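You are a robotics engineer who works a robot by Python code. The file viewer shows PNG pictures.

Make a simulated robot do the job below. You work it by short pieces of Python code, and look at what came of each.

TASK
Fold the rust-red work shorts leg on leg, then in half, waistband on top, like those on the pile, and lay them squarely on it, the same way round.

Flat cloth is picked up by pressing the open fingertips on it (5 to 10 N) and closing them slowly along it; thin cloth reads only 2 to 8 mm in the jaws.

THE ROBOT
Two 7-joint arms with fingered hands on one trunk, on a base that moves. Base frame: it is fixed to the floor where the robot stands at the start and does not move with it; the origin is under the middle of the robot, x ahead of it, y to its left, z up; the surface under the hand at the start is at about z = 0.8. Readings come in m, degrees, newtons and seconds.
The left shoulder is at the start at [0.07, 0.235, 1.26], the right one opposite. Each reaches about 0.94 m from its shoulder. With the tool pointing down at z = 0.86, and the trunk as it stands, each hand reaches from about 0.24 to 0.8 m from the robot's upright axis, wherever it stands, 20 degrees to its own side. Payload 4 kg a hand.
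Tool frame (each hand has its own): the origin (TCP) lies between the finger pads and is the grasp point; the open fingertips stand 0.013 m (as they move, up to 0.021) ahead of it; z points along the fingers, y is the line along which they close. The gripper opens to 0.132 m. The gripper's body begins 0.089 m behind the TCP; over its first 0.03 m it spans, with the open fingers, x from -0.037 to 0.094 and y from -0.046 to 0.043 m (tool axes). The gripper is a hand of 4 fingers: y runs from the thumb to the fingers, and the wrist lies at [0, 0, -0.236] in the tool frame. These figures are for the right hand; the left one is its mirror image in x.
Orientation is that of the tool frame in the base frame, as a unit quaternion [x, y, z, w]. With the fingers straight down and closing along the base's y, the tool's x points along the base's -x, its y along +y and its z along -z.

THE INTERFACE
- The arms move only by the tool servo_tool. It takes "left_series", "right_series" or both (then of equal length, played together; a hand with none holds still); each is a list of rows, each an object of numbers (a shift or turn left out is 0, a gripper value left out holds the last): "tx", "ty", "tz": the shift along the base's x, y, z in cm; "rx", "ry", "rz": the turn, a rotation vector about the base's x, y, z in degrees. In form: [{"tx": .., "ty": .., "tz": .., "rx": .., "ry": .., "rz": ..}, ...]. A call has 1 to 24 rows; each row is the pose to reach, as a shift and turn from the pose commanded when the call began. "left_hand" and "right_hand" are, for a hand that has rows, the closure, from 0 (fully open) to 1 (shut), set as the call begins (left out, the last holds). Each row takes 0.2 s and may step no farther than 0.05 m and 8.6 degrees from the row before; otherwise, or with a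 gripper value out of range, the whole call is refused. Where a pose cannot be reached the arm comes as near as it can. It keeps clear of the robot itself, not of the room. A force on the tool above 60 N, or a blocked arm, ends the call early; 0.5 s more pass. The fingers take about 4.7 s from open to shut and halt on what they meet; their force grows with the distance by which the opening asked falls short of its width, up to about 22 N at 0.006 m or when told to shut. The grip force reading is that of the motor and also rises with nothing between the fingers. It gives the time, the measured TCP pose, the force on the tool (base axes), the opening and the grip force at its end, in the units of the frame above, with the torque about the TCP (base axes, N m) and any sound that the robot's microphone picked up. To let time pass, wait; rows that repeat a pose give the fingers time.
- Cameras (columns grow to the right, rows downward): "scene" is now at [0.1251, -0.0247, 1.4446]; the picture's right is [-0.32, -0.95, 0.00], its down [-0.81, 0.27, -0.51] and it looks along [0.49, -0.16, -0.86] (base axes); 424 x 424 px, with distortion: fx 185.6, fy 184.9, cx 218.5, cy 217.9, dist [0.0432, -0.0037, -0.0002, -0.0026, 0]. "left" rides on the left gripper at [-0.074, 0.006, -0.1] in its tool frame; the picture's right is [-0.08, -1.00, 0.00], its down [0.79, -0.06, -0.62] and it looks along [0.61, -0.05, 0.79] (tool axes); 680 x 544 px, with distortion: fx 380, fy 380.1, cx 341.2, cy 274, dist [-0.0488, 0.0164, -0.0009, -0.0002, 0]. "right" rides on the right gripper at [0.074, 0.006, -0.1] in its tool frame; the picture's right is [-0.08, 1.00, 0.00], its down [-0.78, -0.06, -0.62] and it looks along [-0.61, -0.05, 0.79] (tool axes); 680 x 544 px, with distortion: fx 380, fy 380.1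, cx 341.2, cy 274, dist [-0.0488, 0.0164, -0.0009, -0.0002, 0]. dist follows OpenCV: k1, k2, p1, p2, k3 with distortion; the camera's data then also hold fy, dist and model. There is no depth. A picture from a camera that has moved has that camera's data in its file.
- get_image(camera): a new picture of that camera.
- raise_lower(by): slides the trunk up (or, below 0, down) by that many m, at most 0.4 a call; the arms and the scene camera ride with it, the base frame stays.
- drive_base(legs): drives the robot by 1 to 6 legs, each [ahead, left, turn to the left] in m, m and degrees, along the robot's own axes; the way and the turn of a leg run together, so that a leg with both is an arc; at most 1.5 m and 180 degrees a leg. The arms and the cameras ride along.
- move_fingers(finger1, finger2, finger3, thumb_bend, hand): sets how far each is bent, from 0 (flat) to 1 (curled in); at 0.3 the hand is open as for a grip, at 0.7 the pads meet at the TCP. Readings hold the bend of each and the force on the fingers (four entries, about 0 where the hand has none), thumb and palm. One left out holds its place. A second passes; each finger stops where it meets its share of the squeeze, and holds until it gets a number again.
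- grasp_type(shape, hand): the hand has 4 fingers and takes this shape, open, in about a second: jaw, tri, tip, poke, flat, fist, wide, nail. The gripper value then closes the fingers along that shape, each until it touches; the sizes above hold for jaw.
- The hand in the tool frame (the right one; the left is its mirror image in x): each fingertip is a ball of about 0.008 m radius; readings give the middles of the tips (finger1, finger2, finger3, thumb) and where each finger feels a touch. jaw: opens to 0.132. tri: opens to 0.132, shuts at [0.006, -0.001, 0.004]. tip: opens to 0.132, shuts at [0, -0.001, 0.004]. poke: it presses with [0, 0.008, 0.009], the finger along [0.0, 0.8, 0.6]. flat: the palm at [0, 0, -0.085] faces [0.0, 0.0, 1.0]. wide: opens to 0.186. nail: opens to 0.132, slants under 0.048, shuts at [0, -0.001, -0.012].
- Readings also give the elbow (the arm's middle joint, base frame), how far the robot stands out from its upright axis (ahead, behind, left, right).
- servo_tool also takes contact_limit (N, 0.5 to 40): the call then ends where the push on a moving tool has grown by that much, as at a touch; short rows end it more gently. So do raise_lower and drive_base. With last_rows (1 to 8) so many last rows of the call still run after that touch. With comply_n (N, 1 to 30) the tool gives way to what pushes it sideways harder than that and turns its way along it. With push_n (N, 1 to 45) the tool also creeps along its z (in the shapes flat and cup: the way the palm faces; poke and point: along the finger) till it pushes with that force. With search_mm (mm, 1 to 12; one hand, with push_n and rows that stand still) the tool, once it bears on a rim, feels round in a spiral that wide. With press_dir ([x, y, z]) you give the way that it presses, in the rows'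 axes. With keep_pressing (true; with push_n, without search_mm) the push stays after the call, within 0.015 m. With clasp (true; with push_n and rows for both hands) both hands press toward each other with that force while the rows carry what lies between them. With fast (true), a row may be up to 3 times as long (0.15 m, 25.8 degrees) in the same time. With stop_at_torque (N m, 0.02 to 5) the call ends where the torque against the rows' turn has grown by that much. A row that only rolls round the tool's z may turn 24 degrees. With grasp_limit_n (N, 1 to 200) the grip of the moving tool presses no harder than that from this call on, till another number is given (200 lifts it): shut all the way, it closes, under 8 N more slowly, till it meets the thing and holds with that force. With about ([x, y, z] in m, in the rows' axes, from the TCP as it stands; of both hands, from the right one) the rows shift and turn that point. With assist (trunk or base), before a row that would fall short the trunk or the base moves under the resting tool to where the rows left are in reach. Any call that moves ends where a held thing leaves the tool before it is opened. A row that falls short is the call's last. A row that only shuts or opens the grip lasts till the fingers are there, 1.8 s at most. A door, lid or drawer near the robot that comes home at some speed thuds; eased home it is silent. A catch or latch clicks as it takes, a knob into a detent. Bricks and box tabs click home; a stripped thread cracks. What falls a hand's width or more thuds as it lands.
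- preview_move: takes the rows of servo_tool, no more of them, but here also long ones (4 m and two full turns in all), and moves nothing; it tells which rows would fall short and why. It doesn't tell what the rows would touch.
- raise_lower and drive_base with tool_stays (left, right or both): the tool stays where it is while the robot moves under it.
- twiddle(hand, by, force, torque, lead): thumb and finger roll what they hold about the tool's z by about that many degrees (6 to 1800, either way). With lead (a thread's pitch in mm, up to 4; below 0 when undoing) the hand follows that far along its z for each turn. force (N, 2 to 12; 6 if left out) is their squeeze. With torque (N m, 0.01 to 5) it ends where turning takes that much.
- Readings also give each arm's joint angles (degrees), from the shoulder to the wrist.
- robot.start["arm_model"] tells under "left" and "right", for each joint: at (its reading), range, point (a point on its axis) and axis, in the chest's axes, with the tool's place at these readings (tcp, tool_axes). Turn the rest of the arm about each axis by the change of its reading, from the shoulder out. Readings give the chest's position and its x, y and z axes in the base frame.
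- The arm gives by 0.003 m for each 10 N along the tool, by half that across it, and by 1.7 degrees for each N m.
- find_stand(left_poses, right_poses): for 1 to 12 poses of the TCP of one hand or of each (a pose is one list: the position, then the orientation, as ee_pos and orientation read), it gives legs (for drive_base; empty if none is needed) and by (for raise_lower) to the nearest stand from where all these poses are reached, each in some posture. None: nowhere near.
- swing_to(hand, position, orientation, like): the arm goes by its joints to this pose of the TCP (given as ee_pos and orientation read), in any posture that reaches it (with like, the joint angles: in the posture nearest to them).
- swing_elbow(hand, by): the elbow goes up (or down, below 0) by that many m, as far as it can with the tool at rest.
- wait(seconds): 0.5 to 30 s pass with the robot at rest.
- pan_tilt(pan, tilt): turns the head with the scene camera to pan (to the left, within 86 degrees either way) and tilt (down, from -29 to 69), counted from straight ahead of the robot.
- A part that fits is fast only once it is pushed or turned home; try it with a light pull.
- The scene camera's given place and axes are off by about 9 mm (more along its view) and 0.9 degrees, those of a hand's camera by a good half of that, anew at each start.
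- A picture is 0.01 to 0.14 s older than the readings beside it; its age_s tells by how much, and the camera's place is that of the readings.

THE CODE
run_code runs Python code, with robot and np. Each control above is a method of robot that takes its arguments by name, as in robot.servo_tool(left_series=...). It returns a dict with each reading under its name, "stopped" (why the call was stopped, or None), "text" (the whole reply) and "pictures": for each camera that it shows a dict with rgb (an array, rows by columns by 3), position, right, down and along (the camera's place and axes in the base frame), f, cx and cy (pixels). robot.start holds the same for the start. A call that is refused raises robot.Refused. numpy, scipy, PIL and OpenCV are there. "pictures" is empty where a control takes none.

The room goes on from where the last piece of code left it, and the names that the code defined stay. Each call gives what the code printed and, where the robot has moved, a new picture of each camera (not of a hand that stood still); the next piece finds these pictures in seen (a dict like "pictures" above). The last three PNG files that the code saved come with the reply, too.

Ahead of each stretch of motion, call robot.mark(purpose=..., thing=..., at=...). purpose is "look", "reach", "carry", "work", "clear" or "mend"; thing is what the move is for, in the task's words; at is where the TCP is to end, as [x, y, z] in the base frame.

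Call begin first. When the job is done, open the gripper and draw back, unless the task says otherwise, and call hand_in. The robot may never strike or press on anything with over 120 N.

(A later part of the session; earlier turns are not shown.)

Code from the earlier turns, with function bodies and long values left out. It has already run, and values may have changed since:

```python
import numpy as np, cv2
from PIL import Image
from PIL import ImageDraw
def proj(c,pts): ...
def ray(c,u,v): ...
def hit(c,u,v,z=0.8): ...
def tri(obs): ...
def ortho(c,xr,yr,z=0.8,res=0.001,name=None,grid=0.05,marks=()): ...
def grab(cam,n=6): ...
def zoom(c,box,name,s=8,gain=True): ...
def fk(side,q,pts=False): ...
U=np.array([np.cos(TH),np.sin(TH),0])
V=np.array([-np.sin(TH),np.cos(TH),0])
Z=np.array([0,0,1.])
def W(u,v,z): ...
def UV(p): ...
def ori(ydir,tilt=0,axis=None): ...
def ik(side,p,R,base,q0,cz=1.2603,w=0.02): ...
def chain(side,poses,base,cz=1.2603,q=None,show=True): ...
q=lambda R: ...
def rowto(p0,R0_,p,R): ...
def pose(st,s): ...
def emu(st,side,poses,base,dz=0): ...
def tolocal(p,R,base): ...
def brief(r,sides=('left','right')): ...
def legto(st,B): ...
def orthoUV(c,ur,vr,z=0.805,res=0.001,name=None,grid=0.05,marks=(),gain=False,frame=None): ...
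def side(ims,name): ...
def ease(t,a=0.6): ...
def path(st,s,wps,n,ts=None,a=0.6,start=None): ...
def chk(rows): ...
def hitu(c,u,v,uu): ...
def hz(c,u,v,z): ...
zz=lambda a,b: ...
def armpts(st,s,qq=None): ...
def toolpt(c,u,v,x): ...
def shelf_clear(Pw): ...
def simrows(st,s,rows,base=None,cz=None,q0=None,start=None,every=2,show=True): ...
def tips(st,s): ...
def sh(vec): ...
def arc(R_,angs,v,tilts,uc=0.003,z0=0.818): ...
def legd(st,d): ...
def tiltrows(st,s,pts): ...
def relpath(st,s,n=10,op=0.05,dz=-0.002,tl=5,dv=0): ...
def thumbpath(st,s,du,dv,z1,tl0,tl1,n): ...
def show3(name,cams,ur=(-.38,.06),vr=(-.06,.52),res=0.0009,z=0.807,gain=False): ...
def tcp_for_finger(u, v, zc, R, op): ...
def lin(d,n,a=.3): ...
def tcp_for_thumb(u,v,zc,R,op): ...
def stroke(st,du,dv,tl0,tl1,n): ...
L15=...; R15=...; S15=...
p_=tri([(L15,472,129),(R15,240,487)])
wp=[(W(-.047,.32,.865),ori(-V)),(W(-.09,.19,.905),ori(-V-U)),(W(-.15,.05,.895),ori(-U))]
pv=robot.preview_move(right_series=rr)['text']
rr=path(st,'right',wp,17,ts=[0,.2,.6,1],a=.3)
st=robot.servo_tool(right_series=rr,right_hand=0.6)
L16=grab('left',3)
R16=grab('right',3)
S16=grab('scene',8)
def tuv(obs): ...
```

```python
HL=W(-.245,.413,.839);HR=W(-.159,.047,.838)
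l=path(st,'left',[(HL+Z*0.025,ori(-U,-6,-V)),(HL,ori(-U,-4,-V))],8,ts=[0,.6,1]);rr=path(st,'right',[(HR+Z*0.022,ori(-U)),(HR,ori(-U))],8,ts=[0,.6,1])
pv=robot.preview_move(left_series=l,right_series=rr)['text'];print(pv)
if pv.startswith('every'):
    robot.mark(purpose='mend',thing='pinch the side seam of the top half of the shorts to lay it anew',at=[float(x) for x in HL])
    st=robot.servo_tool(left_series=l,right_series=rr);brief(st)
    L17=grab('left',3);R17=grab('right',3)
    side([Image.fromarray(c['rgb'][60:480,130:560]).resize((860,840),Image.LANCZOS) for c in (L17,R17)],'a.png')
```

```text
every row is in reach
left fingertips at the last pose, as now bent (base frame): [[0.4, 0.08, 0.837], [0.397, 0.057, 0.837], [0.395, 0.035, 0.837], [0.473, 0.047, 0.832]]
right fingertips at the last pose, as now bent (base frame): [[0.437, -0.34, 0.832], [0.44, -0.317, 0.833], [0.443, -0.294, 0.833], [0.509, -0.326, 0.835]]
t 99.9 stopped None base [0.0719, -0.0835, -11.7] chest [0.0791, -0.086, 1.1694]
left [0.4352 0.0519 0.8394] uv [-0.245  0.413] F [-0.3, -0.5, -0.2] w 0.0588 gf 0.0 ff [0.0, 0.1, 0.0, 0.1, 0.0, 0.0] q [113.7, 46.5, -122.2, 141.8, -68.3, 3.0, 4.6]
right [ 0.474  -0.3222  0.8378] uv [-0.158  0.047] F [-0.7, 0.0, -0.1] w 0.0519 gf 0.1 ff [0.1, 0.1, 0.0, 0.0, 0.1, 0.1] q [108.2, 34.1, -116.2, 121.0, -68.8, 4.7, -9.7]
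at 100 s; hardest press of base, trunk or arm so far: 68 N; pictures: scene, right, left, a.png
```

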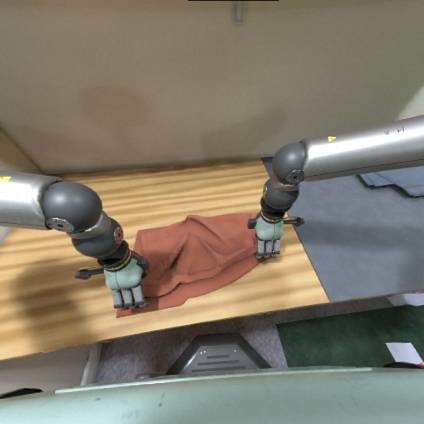

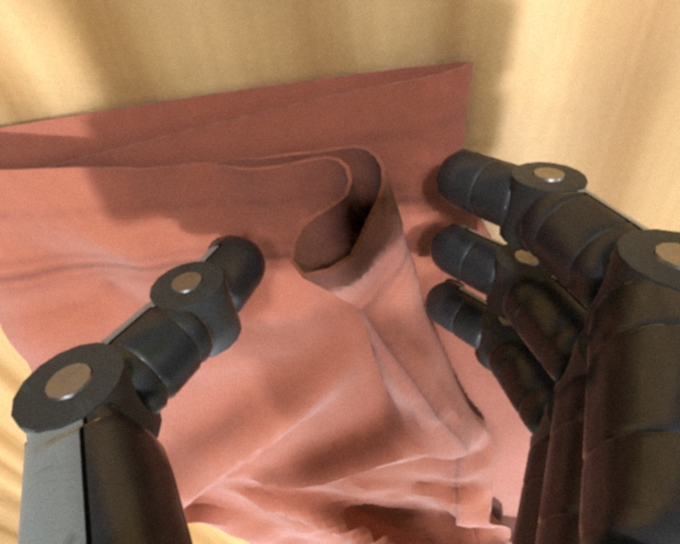

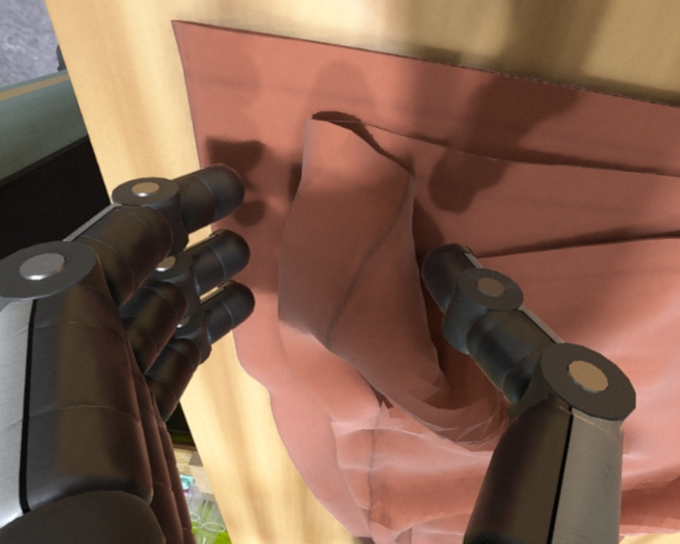

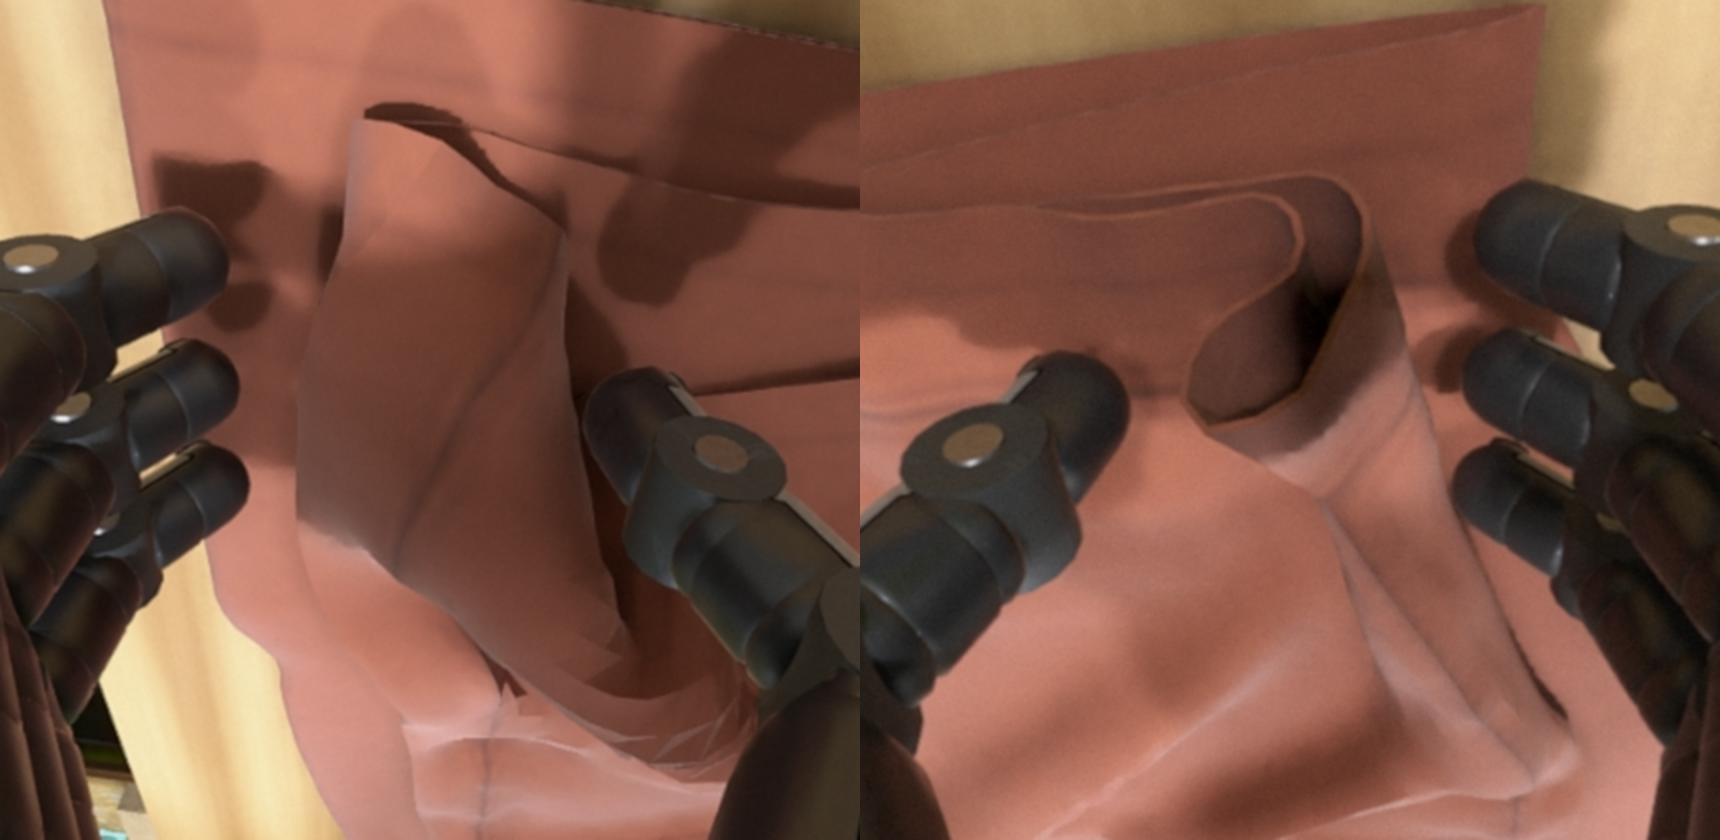

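```python
print('hem end',tuv([(L16,466.5,126),(L17,412.5,176)]))
print('kink',tuv([(L16,392,257),(L17,328,344)]))
print('waist top',tuv([(R16,334,180),(R17,304,273)]))
print('band bottom',tuv([(R16,372,225),(R17,362,310)]))
print(np.round(tips(st,'left'),4),np.round(tips(st,'right'),4))
```

```text
hem end (array([-0.2245,  0.4322,  0.8106]), [[0.3, 0.0], [-0.4, 0.0]])
kink (array([-0.248 ,  0.3688,  0.8371]), [[-1.0, -0.4], [1.4, 0.4]])
waist top (array([-0.1483,  0.0365,  0.8553]), [[0.4, 0.1], [-0.6, -0.1]])
band bottom (array([-0.1632,  0.0664,  0.8399]), [[1.1, 0.1], [-1.5, -0.1]])
[[-0.284   0.4358  0.8369]
 [-0.284   0.4133  0.8379]
 [-0.283   0.3901  0.8367]
 [-0.2063  0.4124  0.8318]] [[-0.1916  0.0246  0.8322]
 [-0.1921  0.0469  0.8332]
 [-0.1924  0.0702  0.8324]
 [-0.1226  0.0479  0.8345]]
at 100 s; hardest press of base, trunk or arm so far: 68 N; pictures: none, as the robot has not moved
```

```python
l=path(st,'left',[(W(-.244,.404,.8295),ori(-U,-3,-V))],4);l+=[l[-1]]*9
rr=path(st,'right',[(W(-.160,.050,.838),ori(-U))],4);rr+=[rr[-1]]*9
st=robot.servo_tool(left_series=l,right_series=rr,left_hand=1,right_hand=1);brief(st)
L18=grab('left',3);R18=grab('right',3)
side([Image.fromarray(c['rgb'][60:480,130:560]).resize((860,840),Image.LANCZOS) for c in (L18,R18)],'a.png')
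```

```text
t 102.9 stopped None base [0.0719, -0.0835, -11.7] chest [0.0792, -0.0861, 1.1694]
left [0.4358 0.0427 0.8289] uv [-0.243  0.404] F [0.0, -0.5, -0.2] w 0.0 gf 21.9 ff [0.0, 0.1, 0.1, 0.0, 0.1, 0.1] q [111.6, 44.6, -122.2, 141.6, -67.4, -0.3, 6.2]
right [ 0.4726 -0.319   0.8379] uv [-0.16  0.05] F [-0.9, -0.2, -0.1] w 0.0 gf 21.8 ff [0.0, 0.0, 0.1, 0.0, 0.0, 0.0] q [108.1, 33.8, -115.9, 121.3, -68.9, 4.6, -9.0]
at 104 s; hardest press of base, trunk or arm so far: 68 N; pictures: scene, right, left, a.png
```

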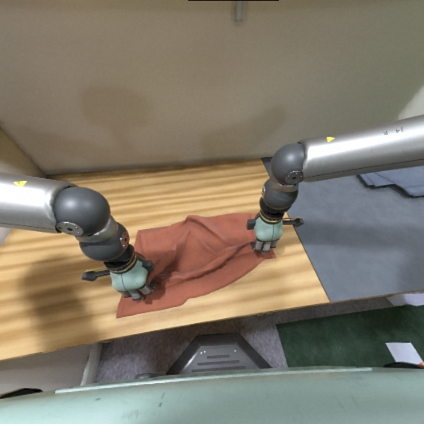

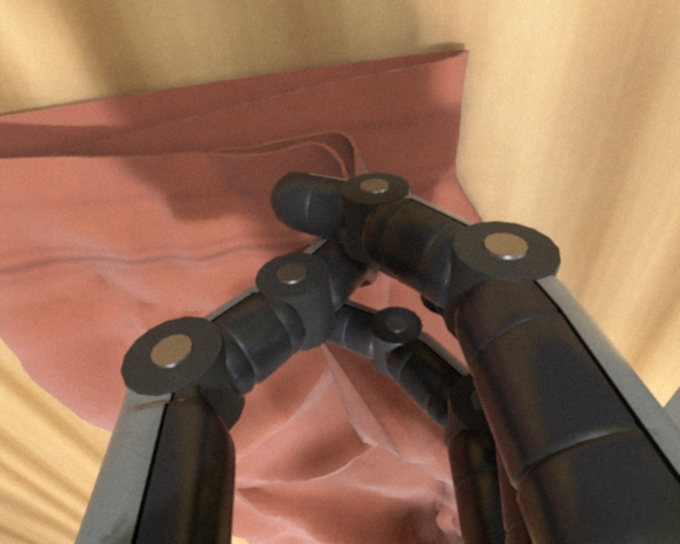

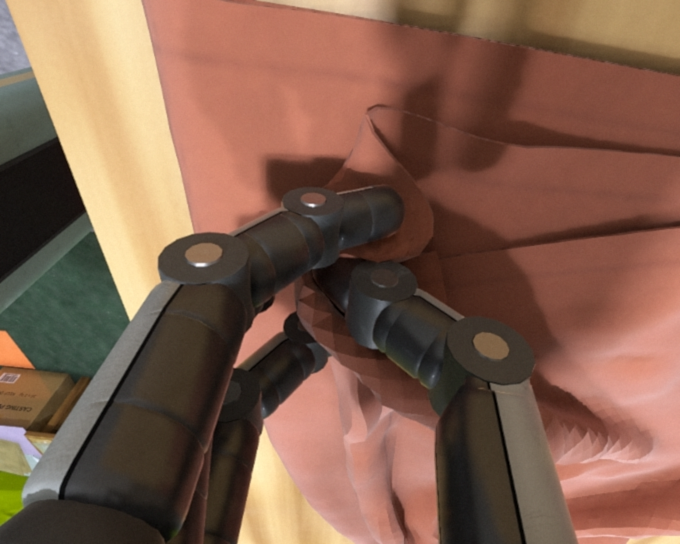

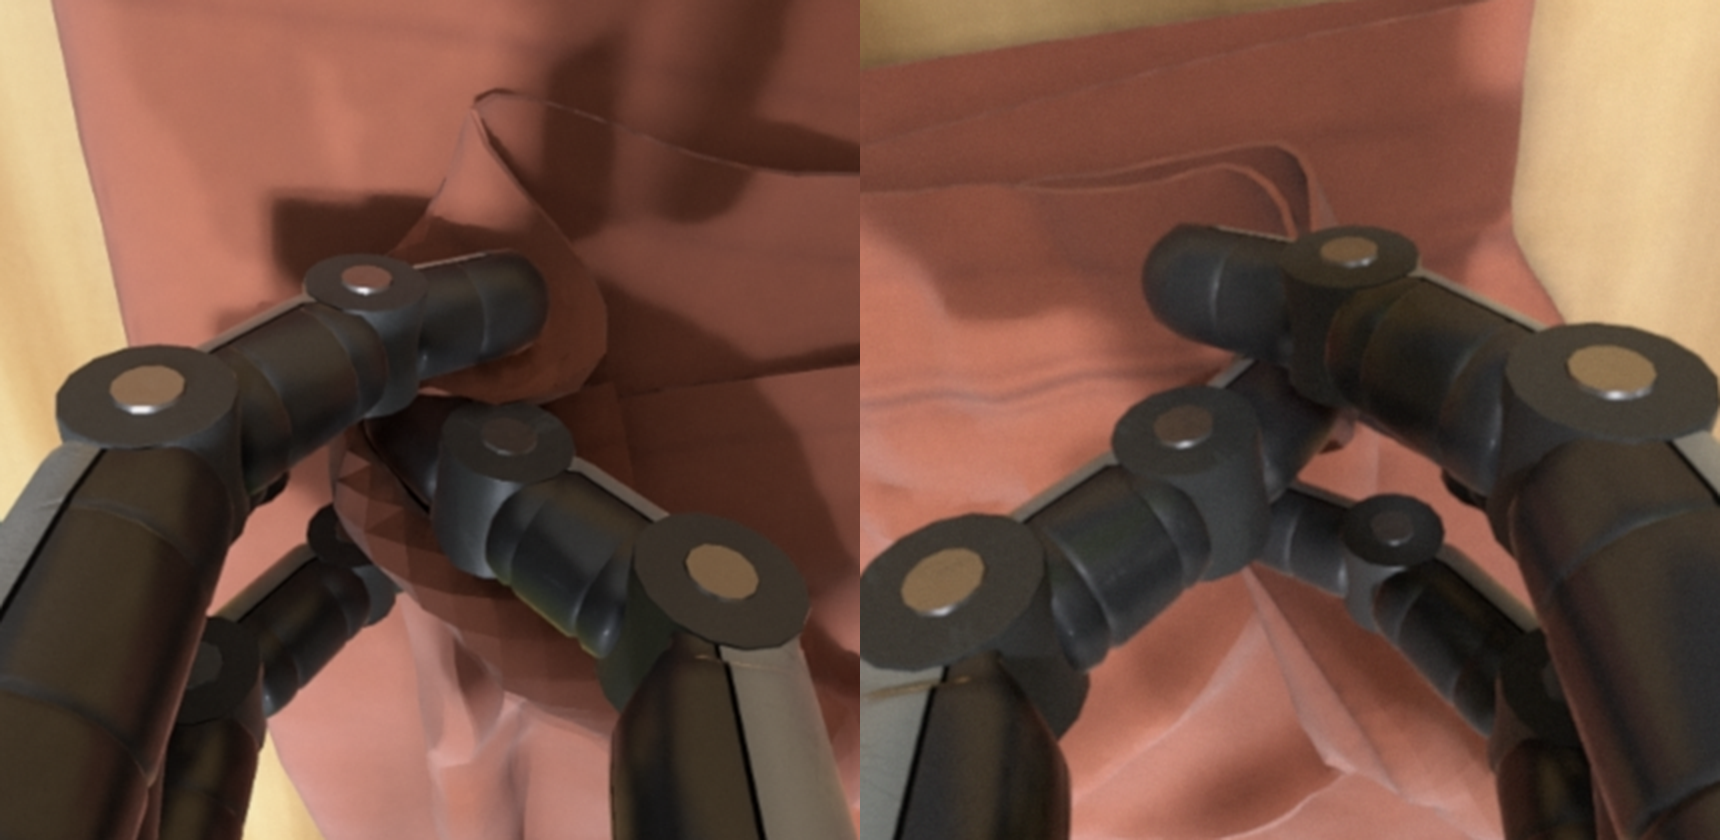

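```python
wl=[(W(-.20,.412,.90),ori(-U,2,-V)),(W(-.11,.420,1.0),ori(-U,14,-V)),(W(-.025,.420,1.075),ori(-U,28,-V))]
wr=[(W(-.135,.042,.885),ori(-U,3,-V)),(W(-.08,.034,.945),ori(-U,10,-V)),(W(-.02,.032,.99),ori(-U,20,-V))]
l=path(st,'left',wl,16,ts=[0,.27,.64,1]);rr=path(st,'right',wr,16,ts=[0,.27,.64,1])
print(chk(l),chk(rr),[np.linalg.norm(a[0]-b[0]).round(3) for a,b in zip(wl,wr)])
simrows(st,'left',l,every=3);simrows(st,'right',rr,every=5)
pv=robot.preview_move(left_series=l,right_series=rr)['text'];print(pv)
```

```text
(np.float64(3.17), np.float64(2.99)) (np.float64(1.91), np.float64(2.14)) [np.float64(0.376), np.float64(0.391), np.float64(0.397)]
left 0 [-0.239  0.405  0.837] [ 113.   45. -122.  141.  -67.    1.    6.] e 0.000 elb [-0.23  0.67  1.26] w5 [-0.23  0.41  1.15] clear 0.221
left 3 [-0.215  0.41   0.878] [ 121.   46. -122.  141.  -69.    7.    5.] e 0.000 elb [-0.25  0.67  1.29] w5 [-0.23  0.41  1.19] clear 0.225
left 6 [-0.167  0.416  0.941] [ 131.   47. -121.  138.  -71.   12.    1.] e 0.000 elb [-0.28  0.68  1.33] w5 [-0.22  0.42  1.25] clear 0.229
left 9 [-0.104  0.42   1.006] [ 139.   46. -121.  131.  -72.   14.   -6.] e 0.000 elb [-0.3   0.68  1.36] w5 [-0.2   0.42  1.3 ] clear 0.189
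left 12 [-0.054  0.421  1.051] [ 142.   45. -121.  125.  -73.   11.  -10.] e 0.000 elb [-0.31  0.67  1.37] w5 [-0.19  0.42  1.33] clear 0.158
left 15 [-0.025  0.42   1.075] [ 142.   44. -120.  122.  -72.    8.  -12.] e 0.000 elb [-0.3   0.67  1.37] w5 [-0.18  0.42  1.35] clear 0.140
right 0 [-0.158  0.049  0.843] [ 112.   32. -121.  121.  -65.    6.   -9.] e 0.000 elb [-0.25 -0.19  1.27] w5 [-0.17  0.05  1.16] clear 0.233
right 5 [-0.127  0.04   0.896] [ 120.   33. -121.  120.  -66.   11.  -11.] e 0.000 elb [-0.27 -0.2   1.31] w5 [-0.16  0.04  1.21] clear 0.211
right 10 [-0.064  0.033  0.959] [ 126.   33. -120.  114.  -66.   11.  -16.] e 0.000 elb [-0.29 -0.2   1.34] w5 [-0.15  0.04  1.26] clear 0.163
right 15 [-0.02   0.032  0.99 ] [ 127.   33. -118.  110.  -66.    7.  -18.] e 0.000 elb [-0.29 -0.19  1.34] w5 [-0.14  0.04  1.28] clear 0.141
every row is in reach
left fingertips at the last pose, as now bent (base frame): [[0.666, 0.052, 1.081], [0.646, 0.032, 1.061], [0.659, 0.007, 1.08], [0.655, 0.031, 1.075]]
right fingertips at the last pose, as now bent (base frame): [[0.615, -0.379, 0.995], [0.598, -0.353, 0.978], [0.616, -0.333, 0.992], [0.611, -0.355, 0.989]]
at 104 s; hardest press of base, trunk or arm so far: 68 N; pictures: scene
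```

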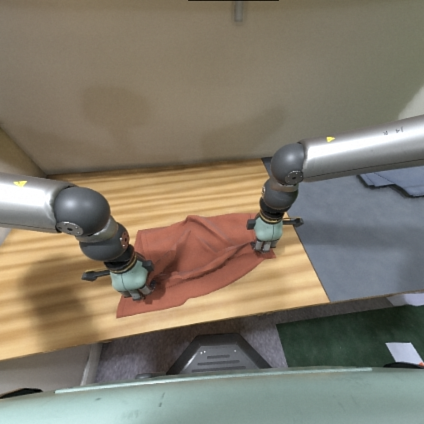

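```python
robot.mark(purpose='mend',thing='lift the rumpled top half of the shorts so it hangs smooth',at=[float(x) for x in wl[-1][0]])
st=robot.servo_tool(left_series=l,right_series=rr);brief(st)
S19=grab('scene',6)
zoom(S19,(80,140,300,335),'c.png',6,gain=True)
```

```text
t 107.3 stopped None base [0.0719, -0.0835, -11.7] chest [0.0794, -0.086, 1.1698]
left [0.6542 0.0302 1.0752] uv [-0.025  0.42 ] F [0.3, -1.7, -1.9] w 0.0 gf 22.1 ff [0.0, 0.0, 0.1, 0.0, 0.0, 0.0] q [143.4, 44.4, -120.4, 122.7, -72.4, 7.9, -11.5]
right [ 0.6092 -0.3551  0.9904] uv [-0.02   0.032] F [-0.2, 1.2, 0.2] w 0.0 gf 22.4 ff [0.0, 0.1, 0.1, 0.0, 0.0, 0.1] q [124.8, 34.0, -114.7, 110.7, -69.1, 6.1, -18.7]
at 108 s; hardest press of base, trunk or arm so far: 68 N; pictures: scene, right, left, c.png
```

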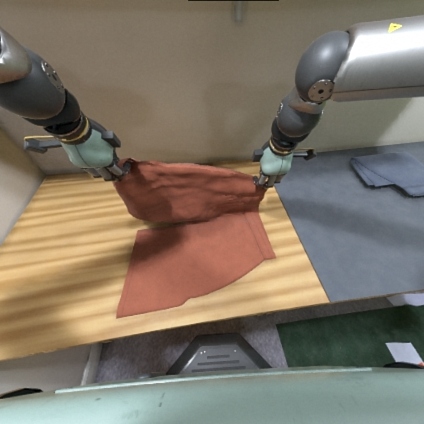

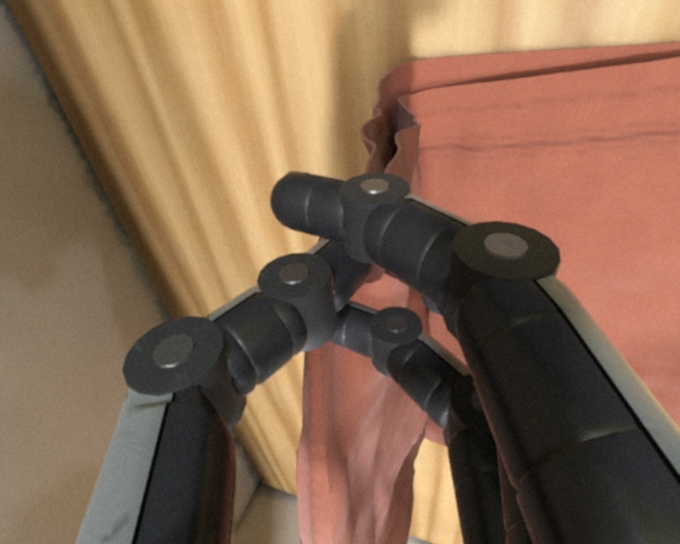

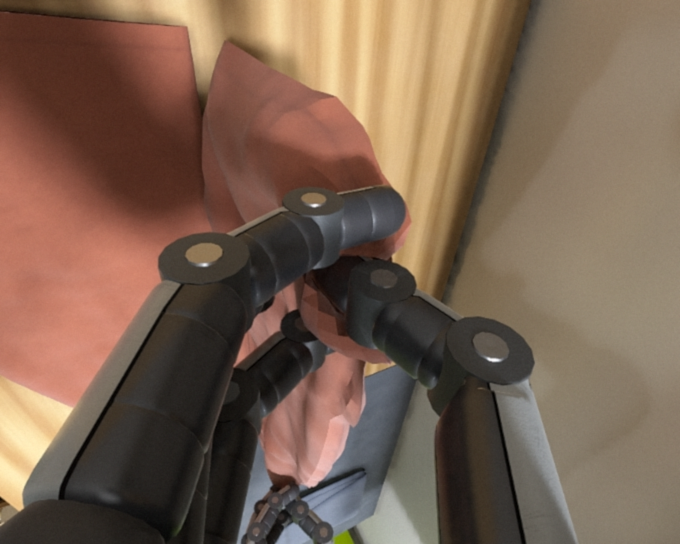

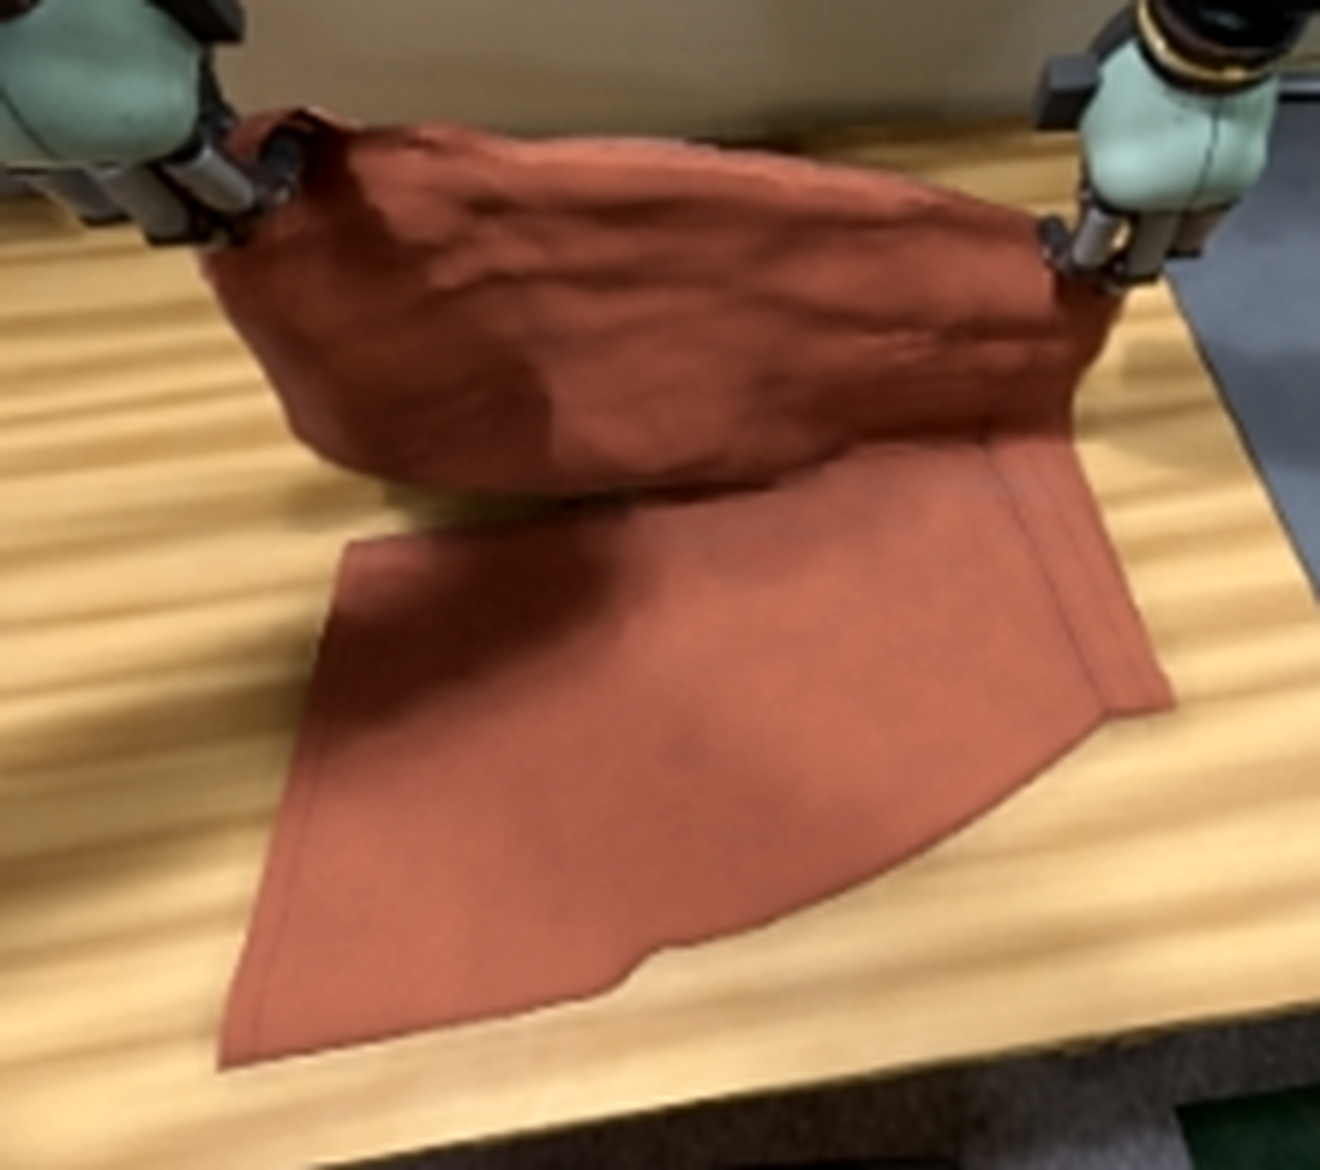

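```python
L19=grab('left',3);R19=grab('right',3)
zoom(L19,(150,0,450,544),'a.png',3);zoom(R19,(260,30,480,544),'b.png',3)
print('inner corner top leg',tuv([(L19,225,42),(S19,80+295/6-.42,140+432/6-.42)]))
print('lower inner corner',hz(L19,187,26,.804).round(3),hz(S19,80+346/6-.42,140+542/6-.42,.804).round(3))
print('lower hem corner',hz(S19,80+219/6-.42,140+1070/6-.42,.804).round(3),'waist',hz(S19,80+1175/6-.42,140+707/6-.42,.804).round(3))
print('seam at band',hz(S19,80+985/6-.42,140+440/6-.42,.806).round(3))
```

```text
inner corner top leg (array([-0.0127,  0.4595,  0.8839]), [[-2.7, -2.8], [0.5, -0.5]])
lower inner corner [-0.02   0.459  0.804] [-0.035  0.458  0.804]
lower hem corner [-0.316  0.47   0.804] waist [-0.202 -0.003  0.804]
seam at band [-0.006  0.061  0.806]
at 109 s; hardest press of base, trunk or arm so far: 68 N; pictures: a.png, b.png
```

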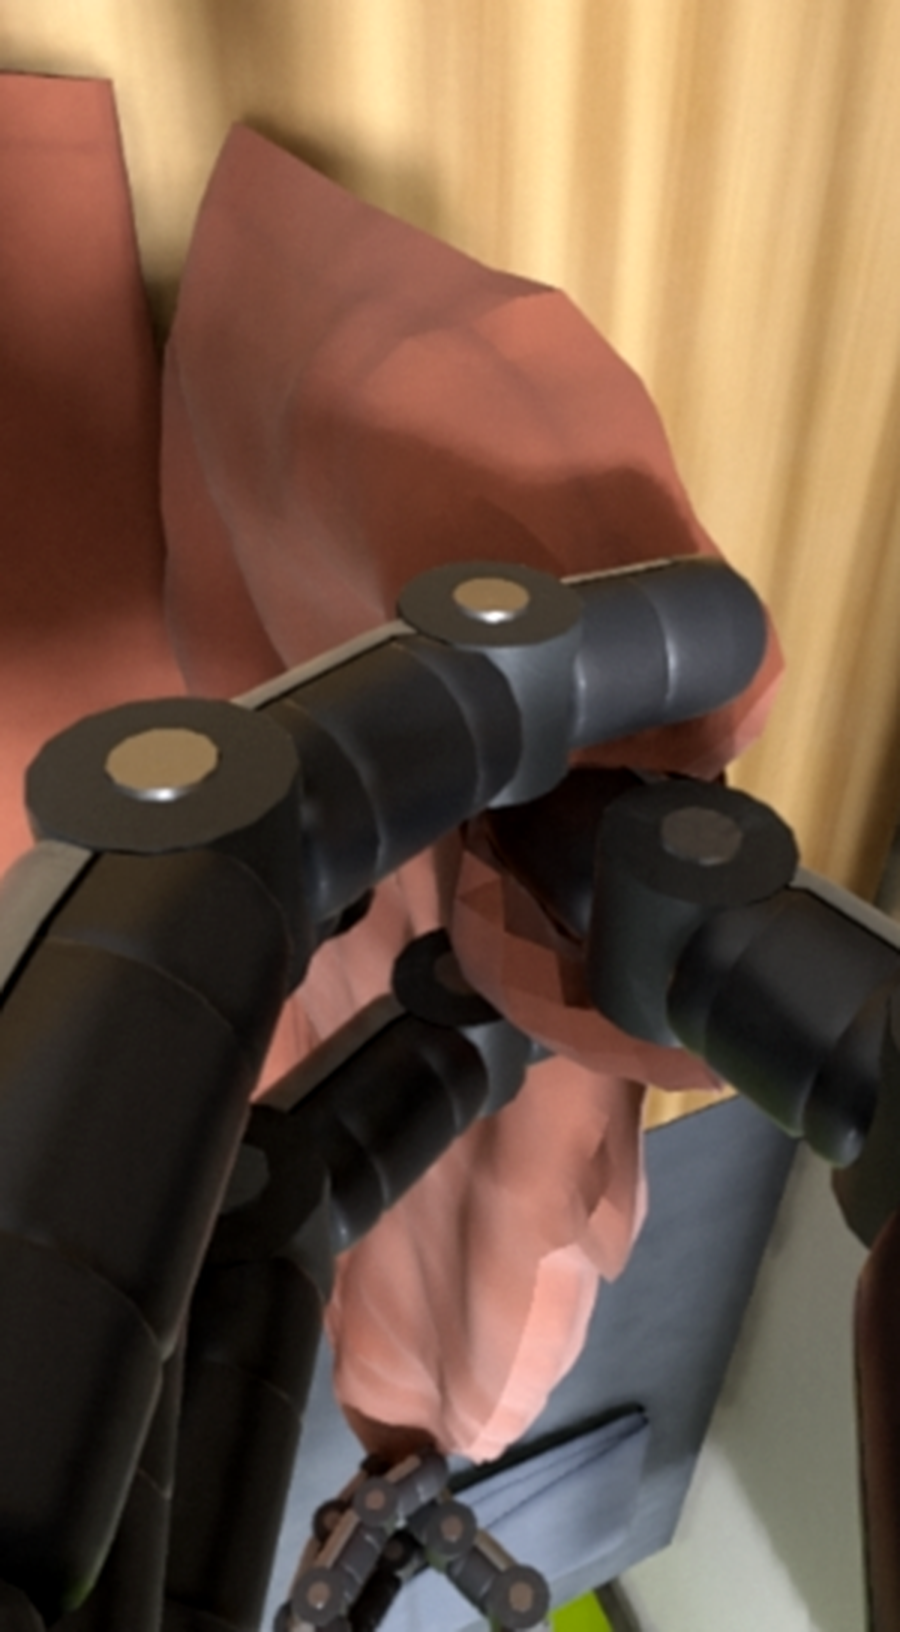

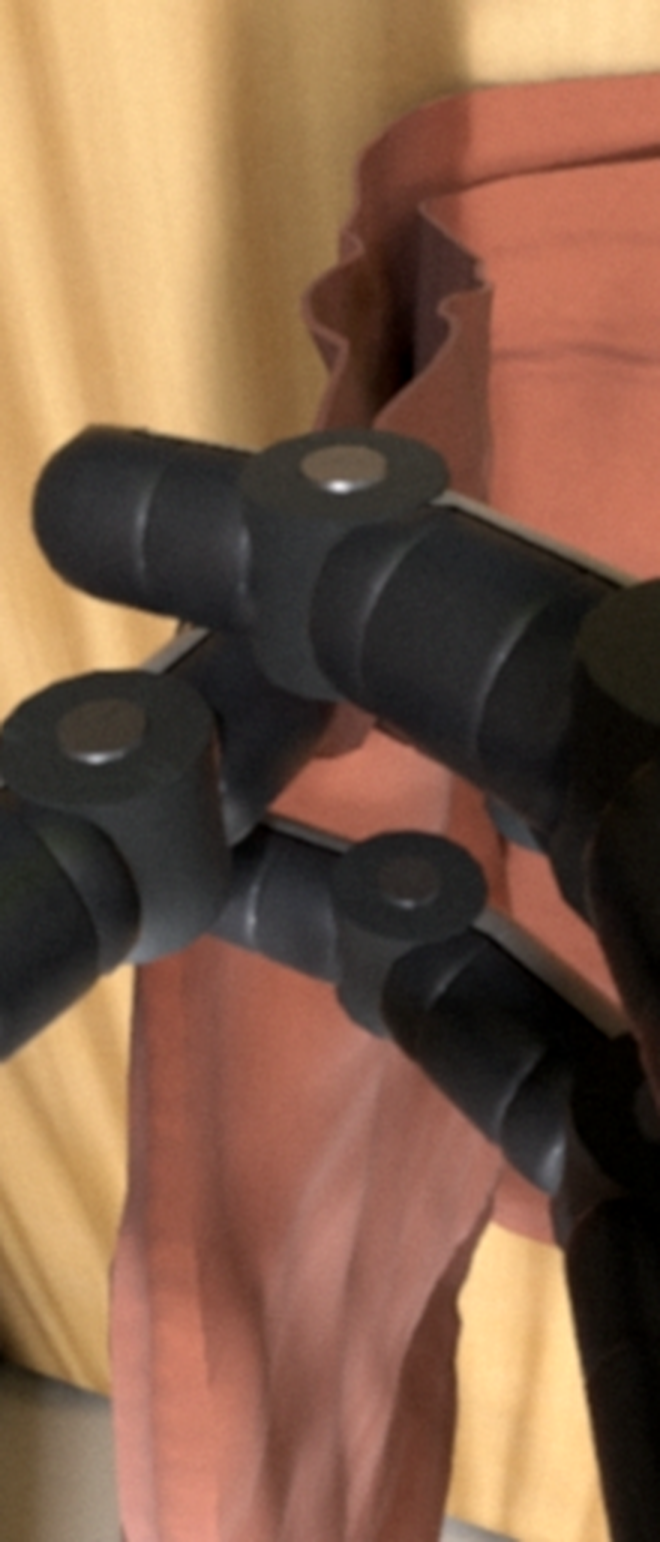

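```python
l=lin(Z*0.022+U*0.015-V*0.002,5);rr=lin(Z*0.024+U*0.012+V*0.002,5)
st=robot.servo_tool(left_series=l,right_series=rr);brief(st)
S20=grab('scene',6);L20=grab('left',3);R20=grab('right',3)
zoom(S20,(80,130,300,335),'c.png',6,gain=True)
side([Image.fromarray(c['rgb'][0:544,150:480]).resize((825,1360),Image.LANCZOS) for c in (L20,R20)],'a.png')
```

```text
t 110.9 stopped None base [0.0719, -0.0835, -11.7] chest [0.0794, -0.0861, 1.1698]
left [0.6683 0.0266 1.0975] uv [-0.011  0.418] F [0.1, -1.5, -1.8] w 0.0 gf 22.2 ff [0.1, 0.0, 0.1, 0.1, 0.0, 0.0] q [143.9, 42.8, -119.5, 118.0, -73.4, 10.5, -14.5]
right [ 0.6207 -0.3544  1.0138] uv [-0.008  0.034] F [-0.6, 0.9, -0.5] w 0.0 gf 22.2 ff [0.1, 0.1, 0.0, 0.1, 0.0, 0.0] q [126.2, 32.6, -113.6, 107.1, -70.6, 9.0, -20.7]
at 111 s; hardest press of base, trunk or arm so far: 68 N; pictures: scene, right, left, c.png, a.png
```

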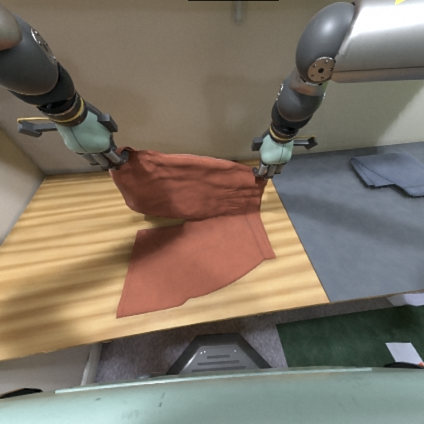

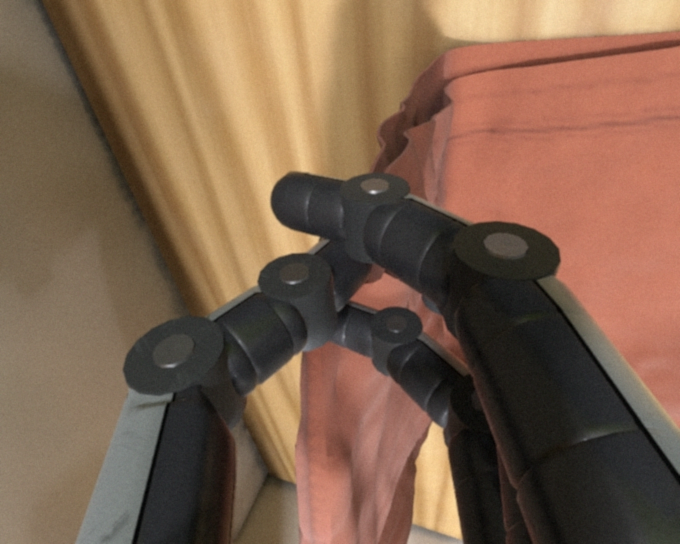

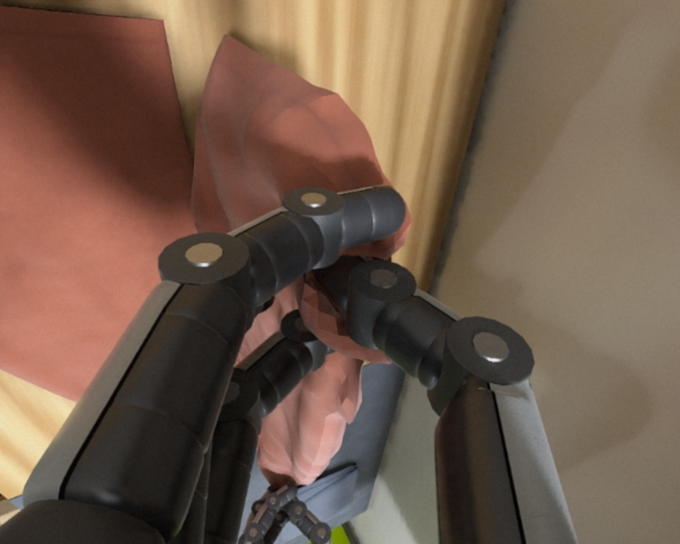

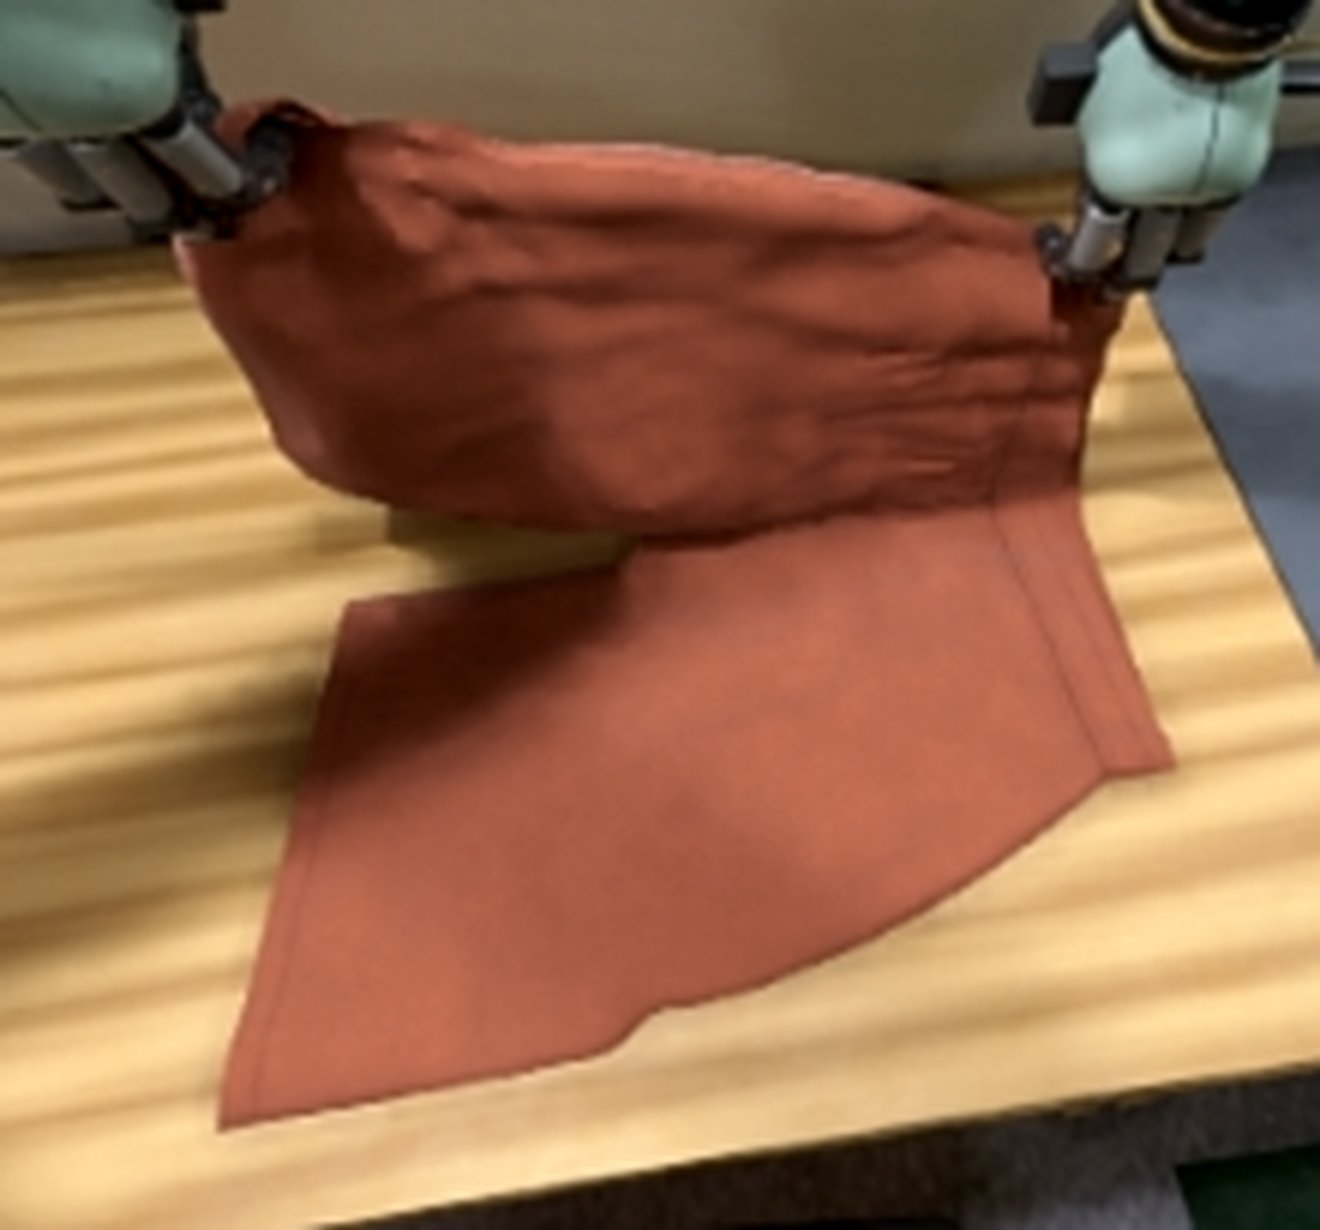

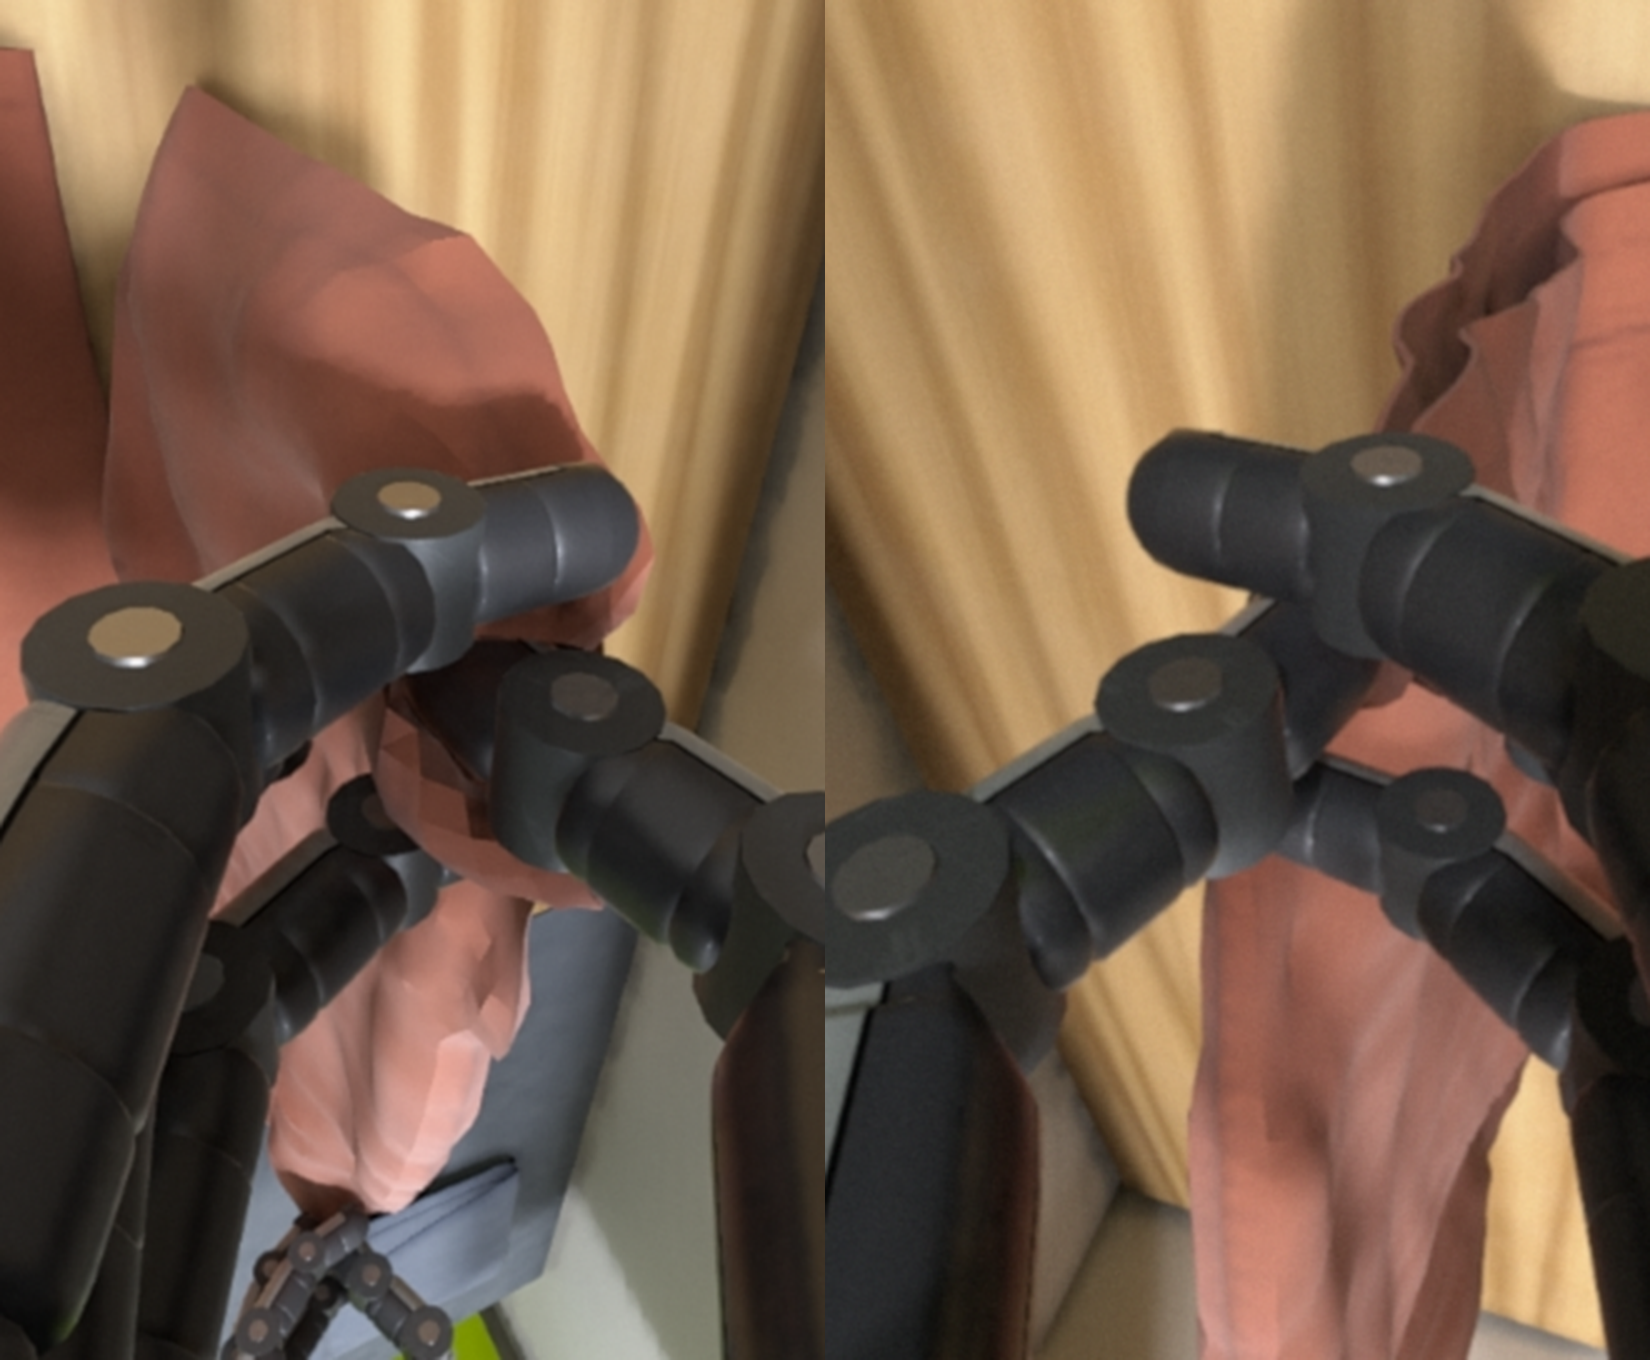

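```python
def overlay(c,box,s,name,lines):
    I=Image.fromarray(c['rgb'][box[1]:box[3],box[0]:box[2]]).resize(((box[2]-box[0])*s,(box[3]-box[1])*s),Image.LANCZOS);D=ImageDraw.Draw(I)
    for pts,lab in lines:
        q_=(proj(c,np.array(pts))+0.5-np.array(box[:2]))*s
        D.line([tuple(x) for x in q_],fill=(0,255,0),width=1);D.text(tuple(q_[0]),lab,fill=(255,255,0))
    I.save(name)
lines=[([W(-.01,.5,z),W(-.01,0,z)],'%.2f'%z) for z in np.arange(.8,1.11,.05)]+[([W(-.01,v,.8),W(-.01,v,1.1)],'%.2f'%v) for v in (0,.1,.2,.3,.4,.47)]
overlay(S20,(80,130,300,260),6,'a.png',lines)
overlay(L20,(100,0,480,330),3,'b.png',[([W(u,.46,.8),W(u,.46,1.05)],'%.2f'%u) for u in (-.04,-.02,0,.02)]+[([W(-.04,.46,z),W(.02,.46,z)],'%.2f'%z) for z in (.8,.85,.9,.95,1.0)])
```

```text
at 111 s; hardest press of base, trunk or arm so far: 68 N; pictures: a.png, b.png
```

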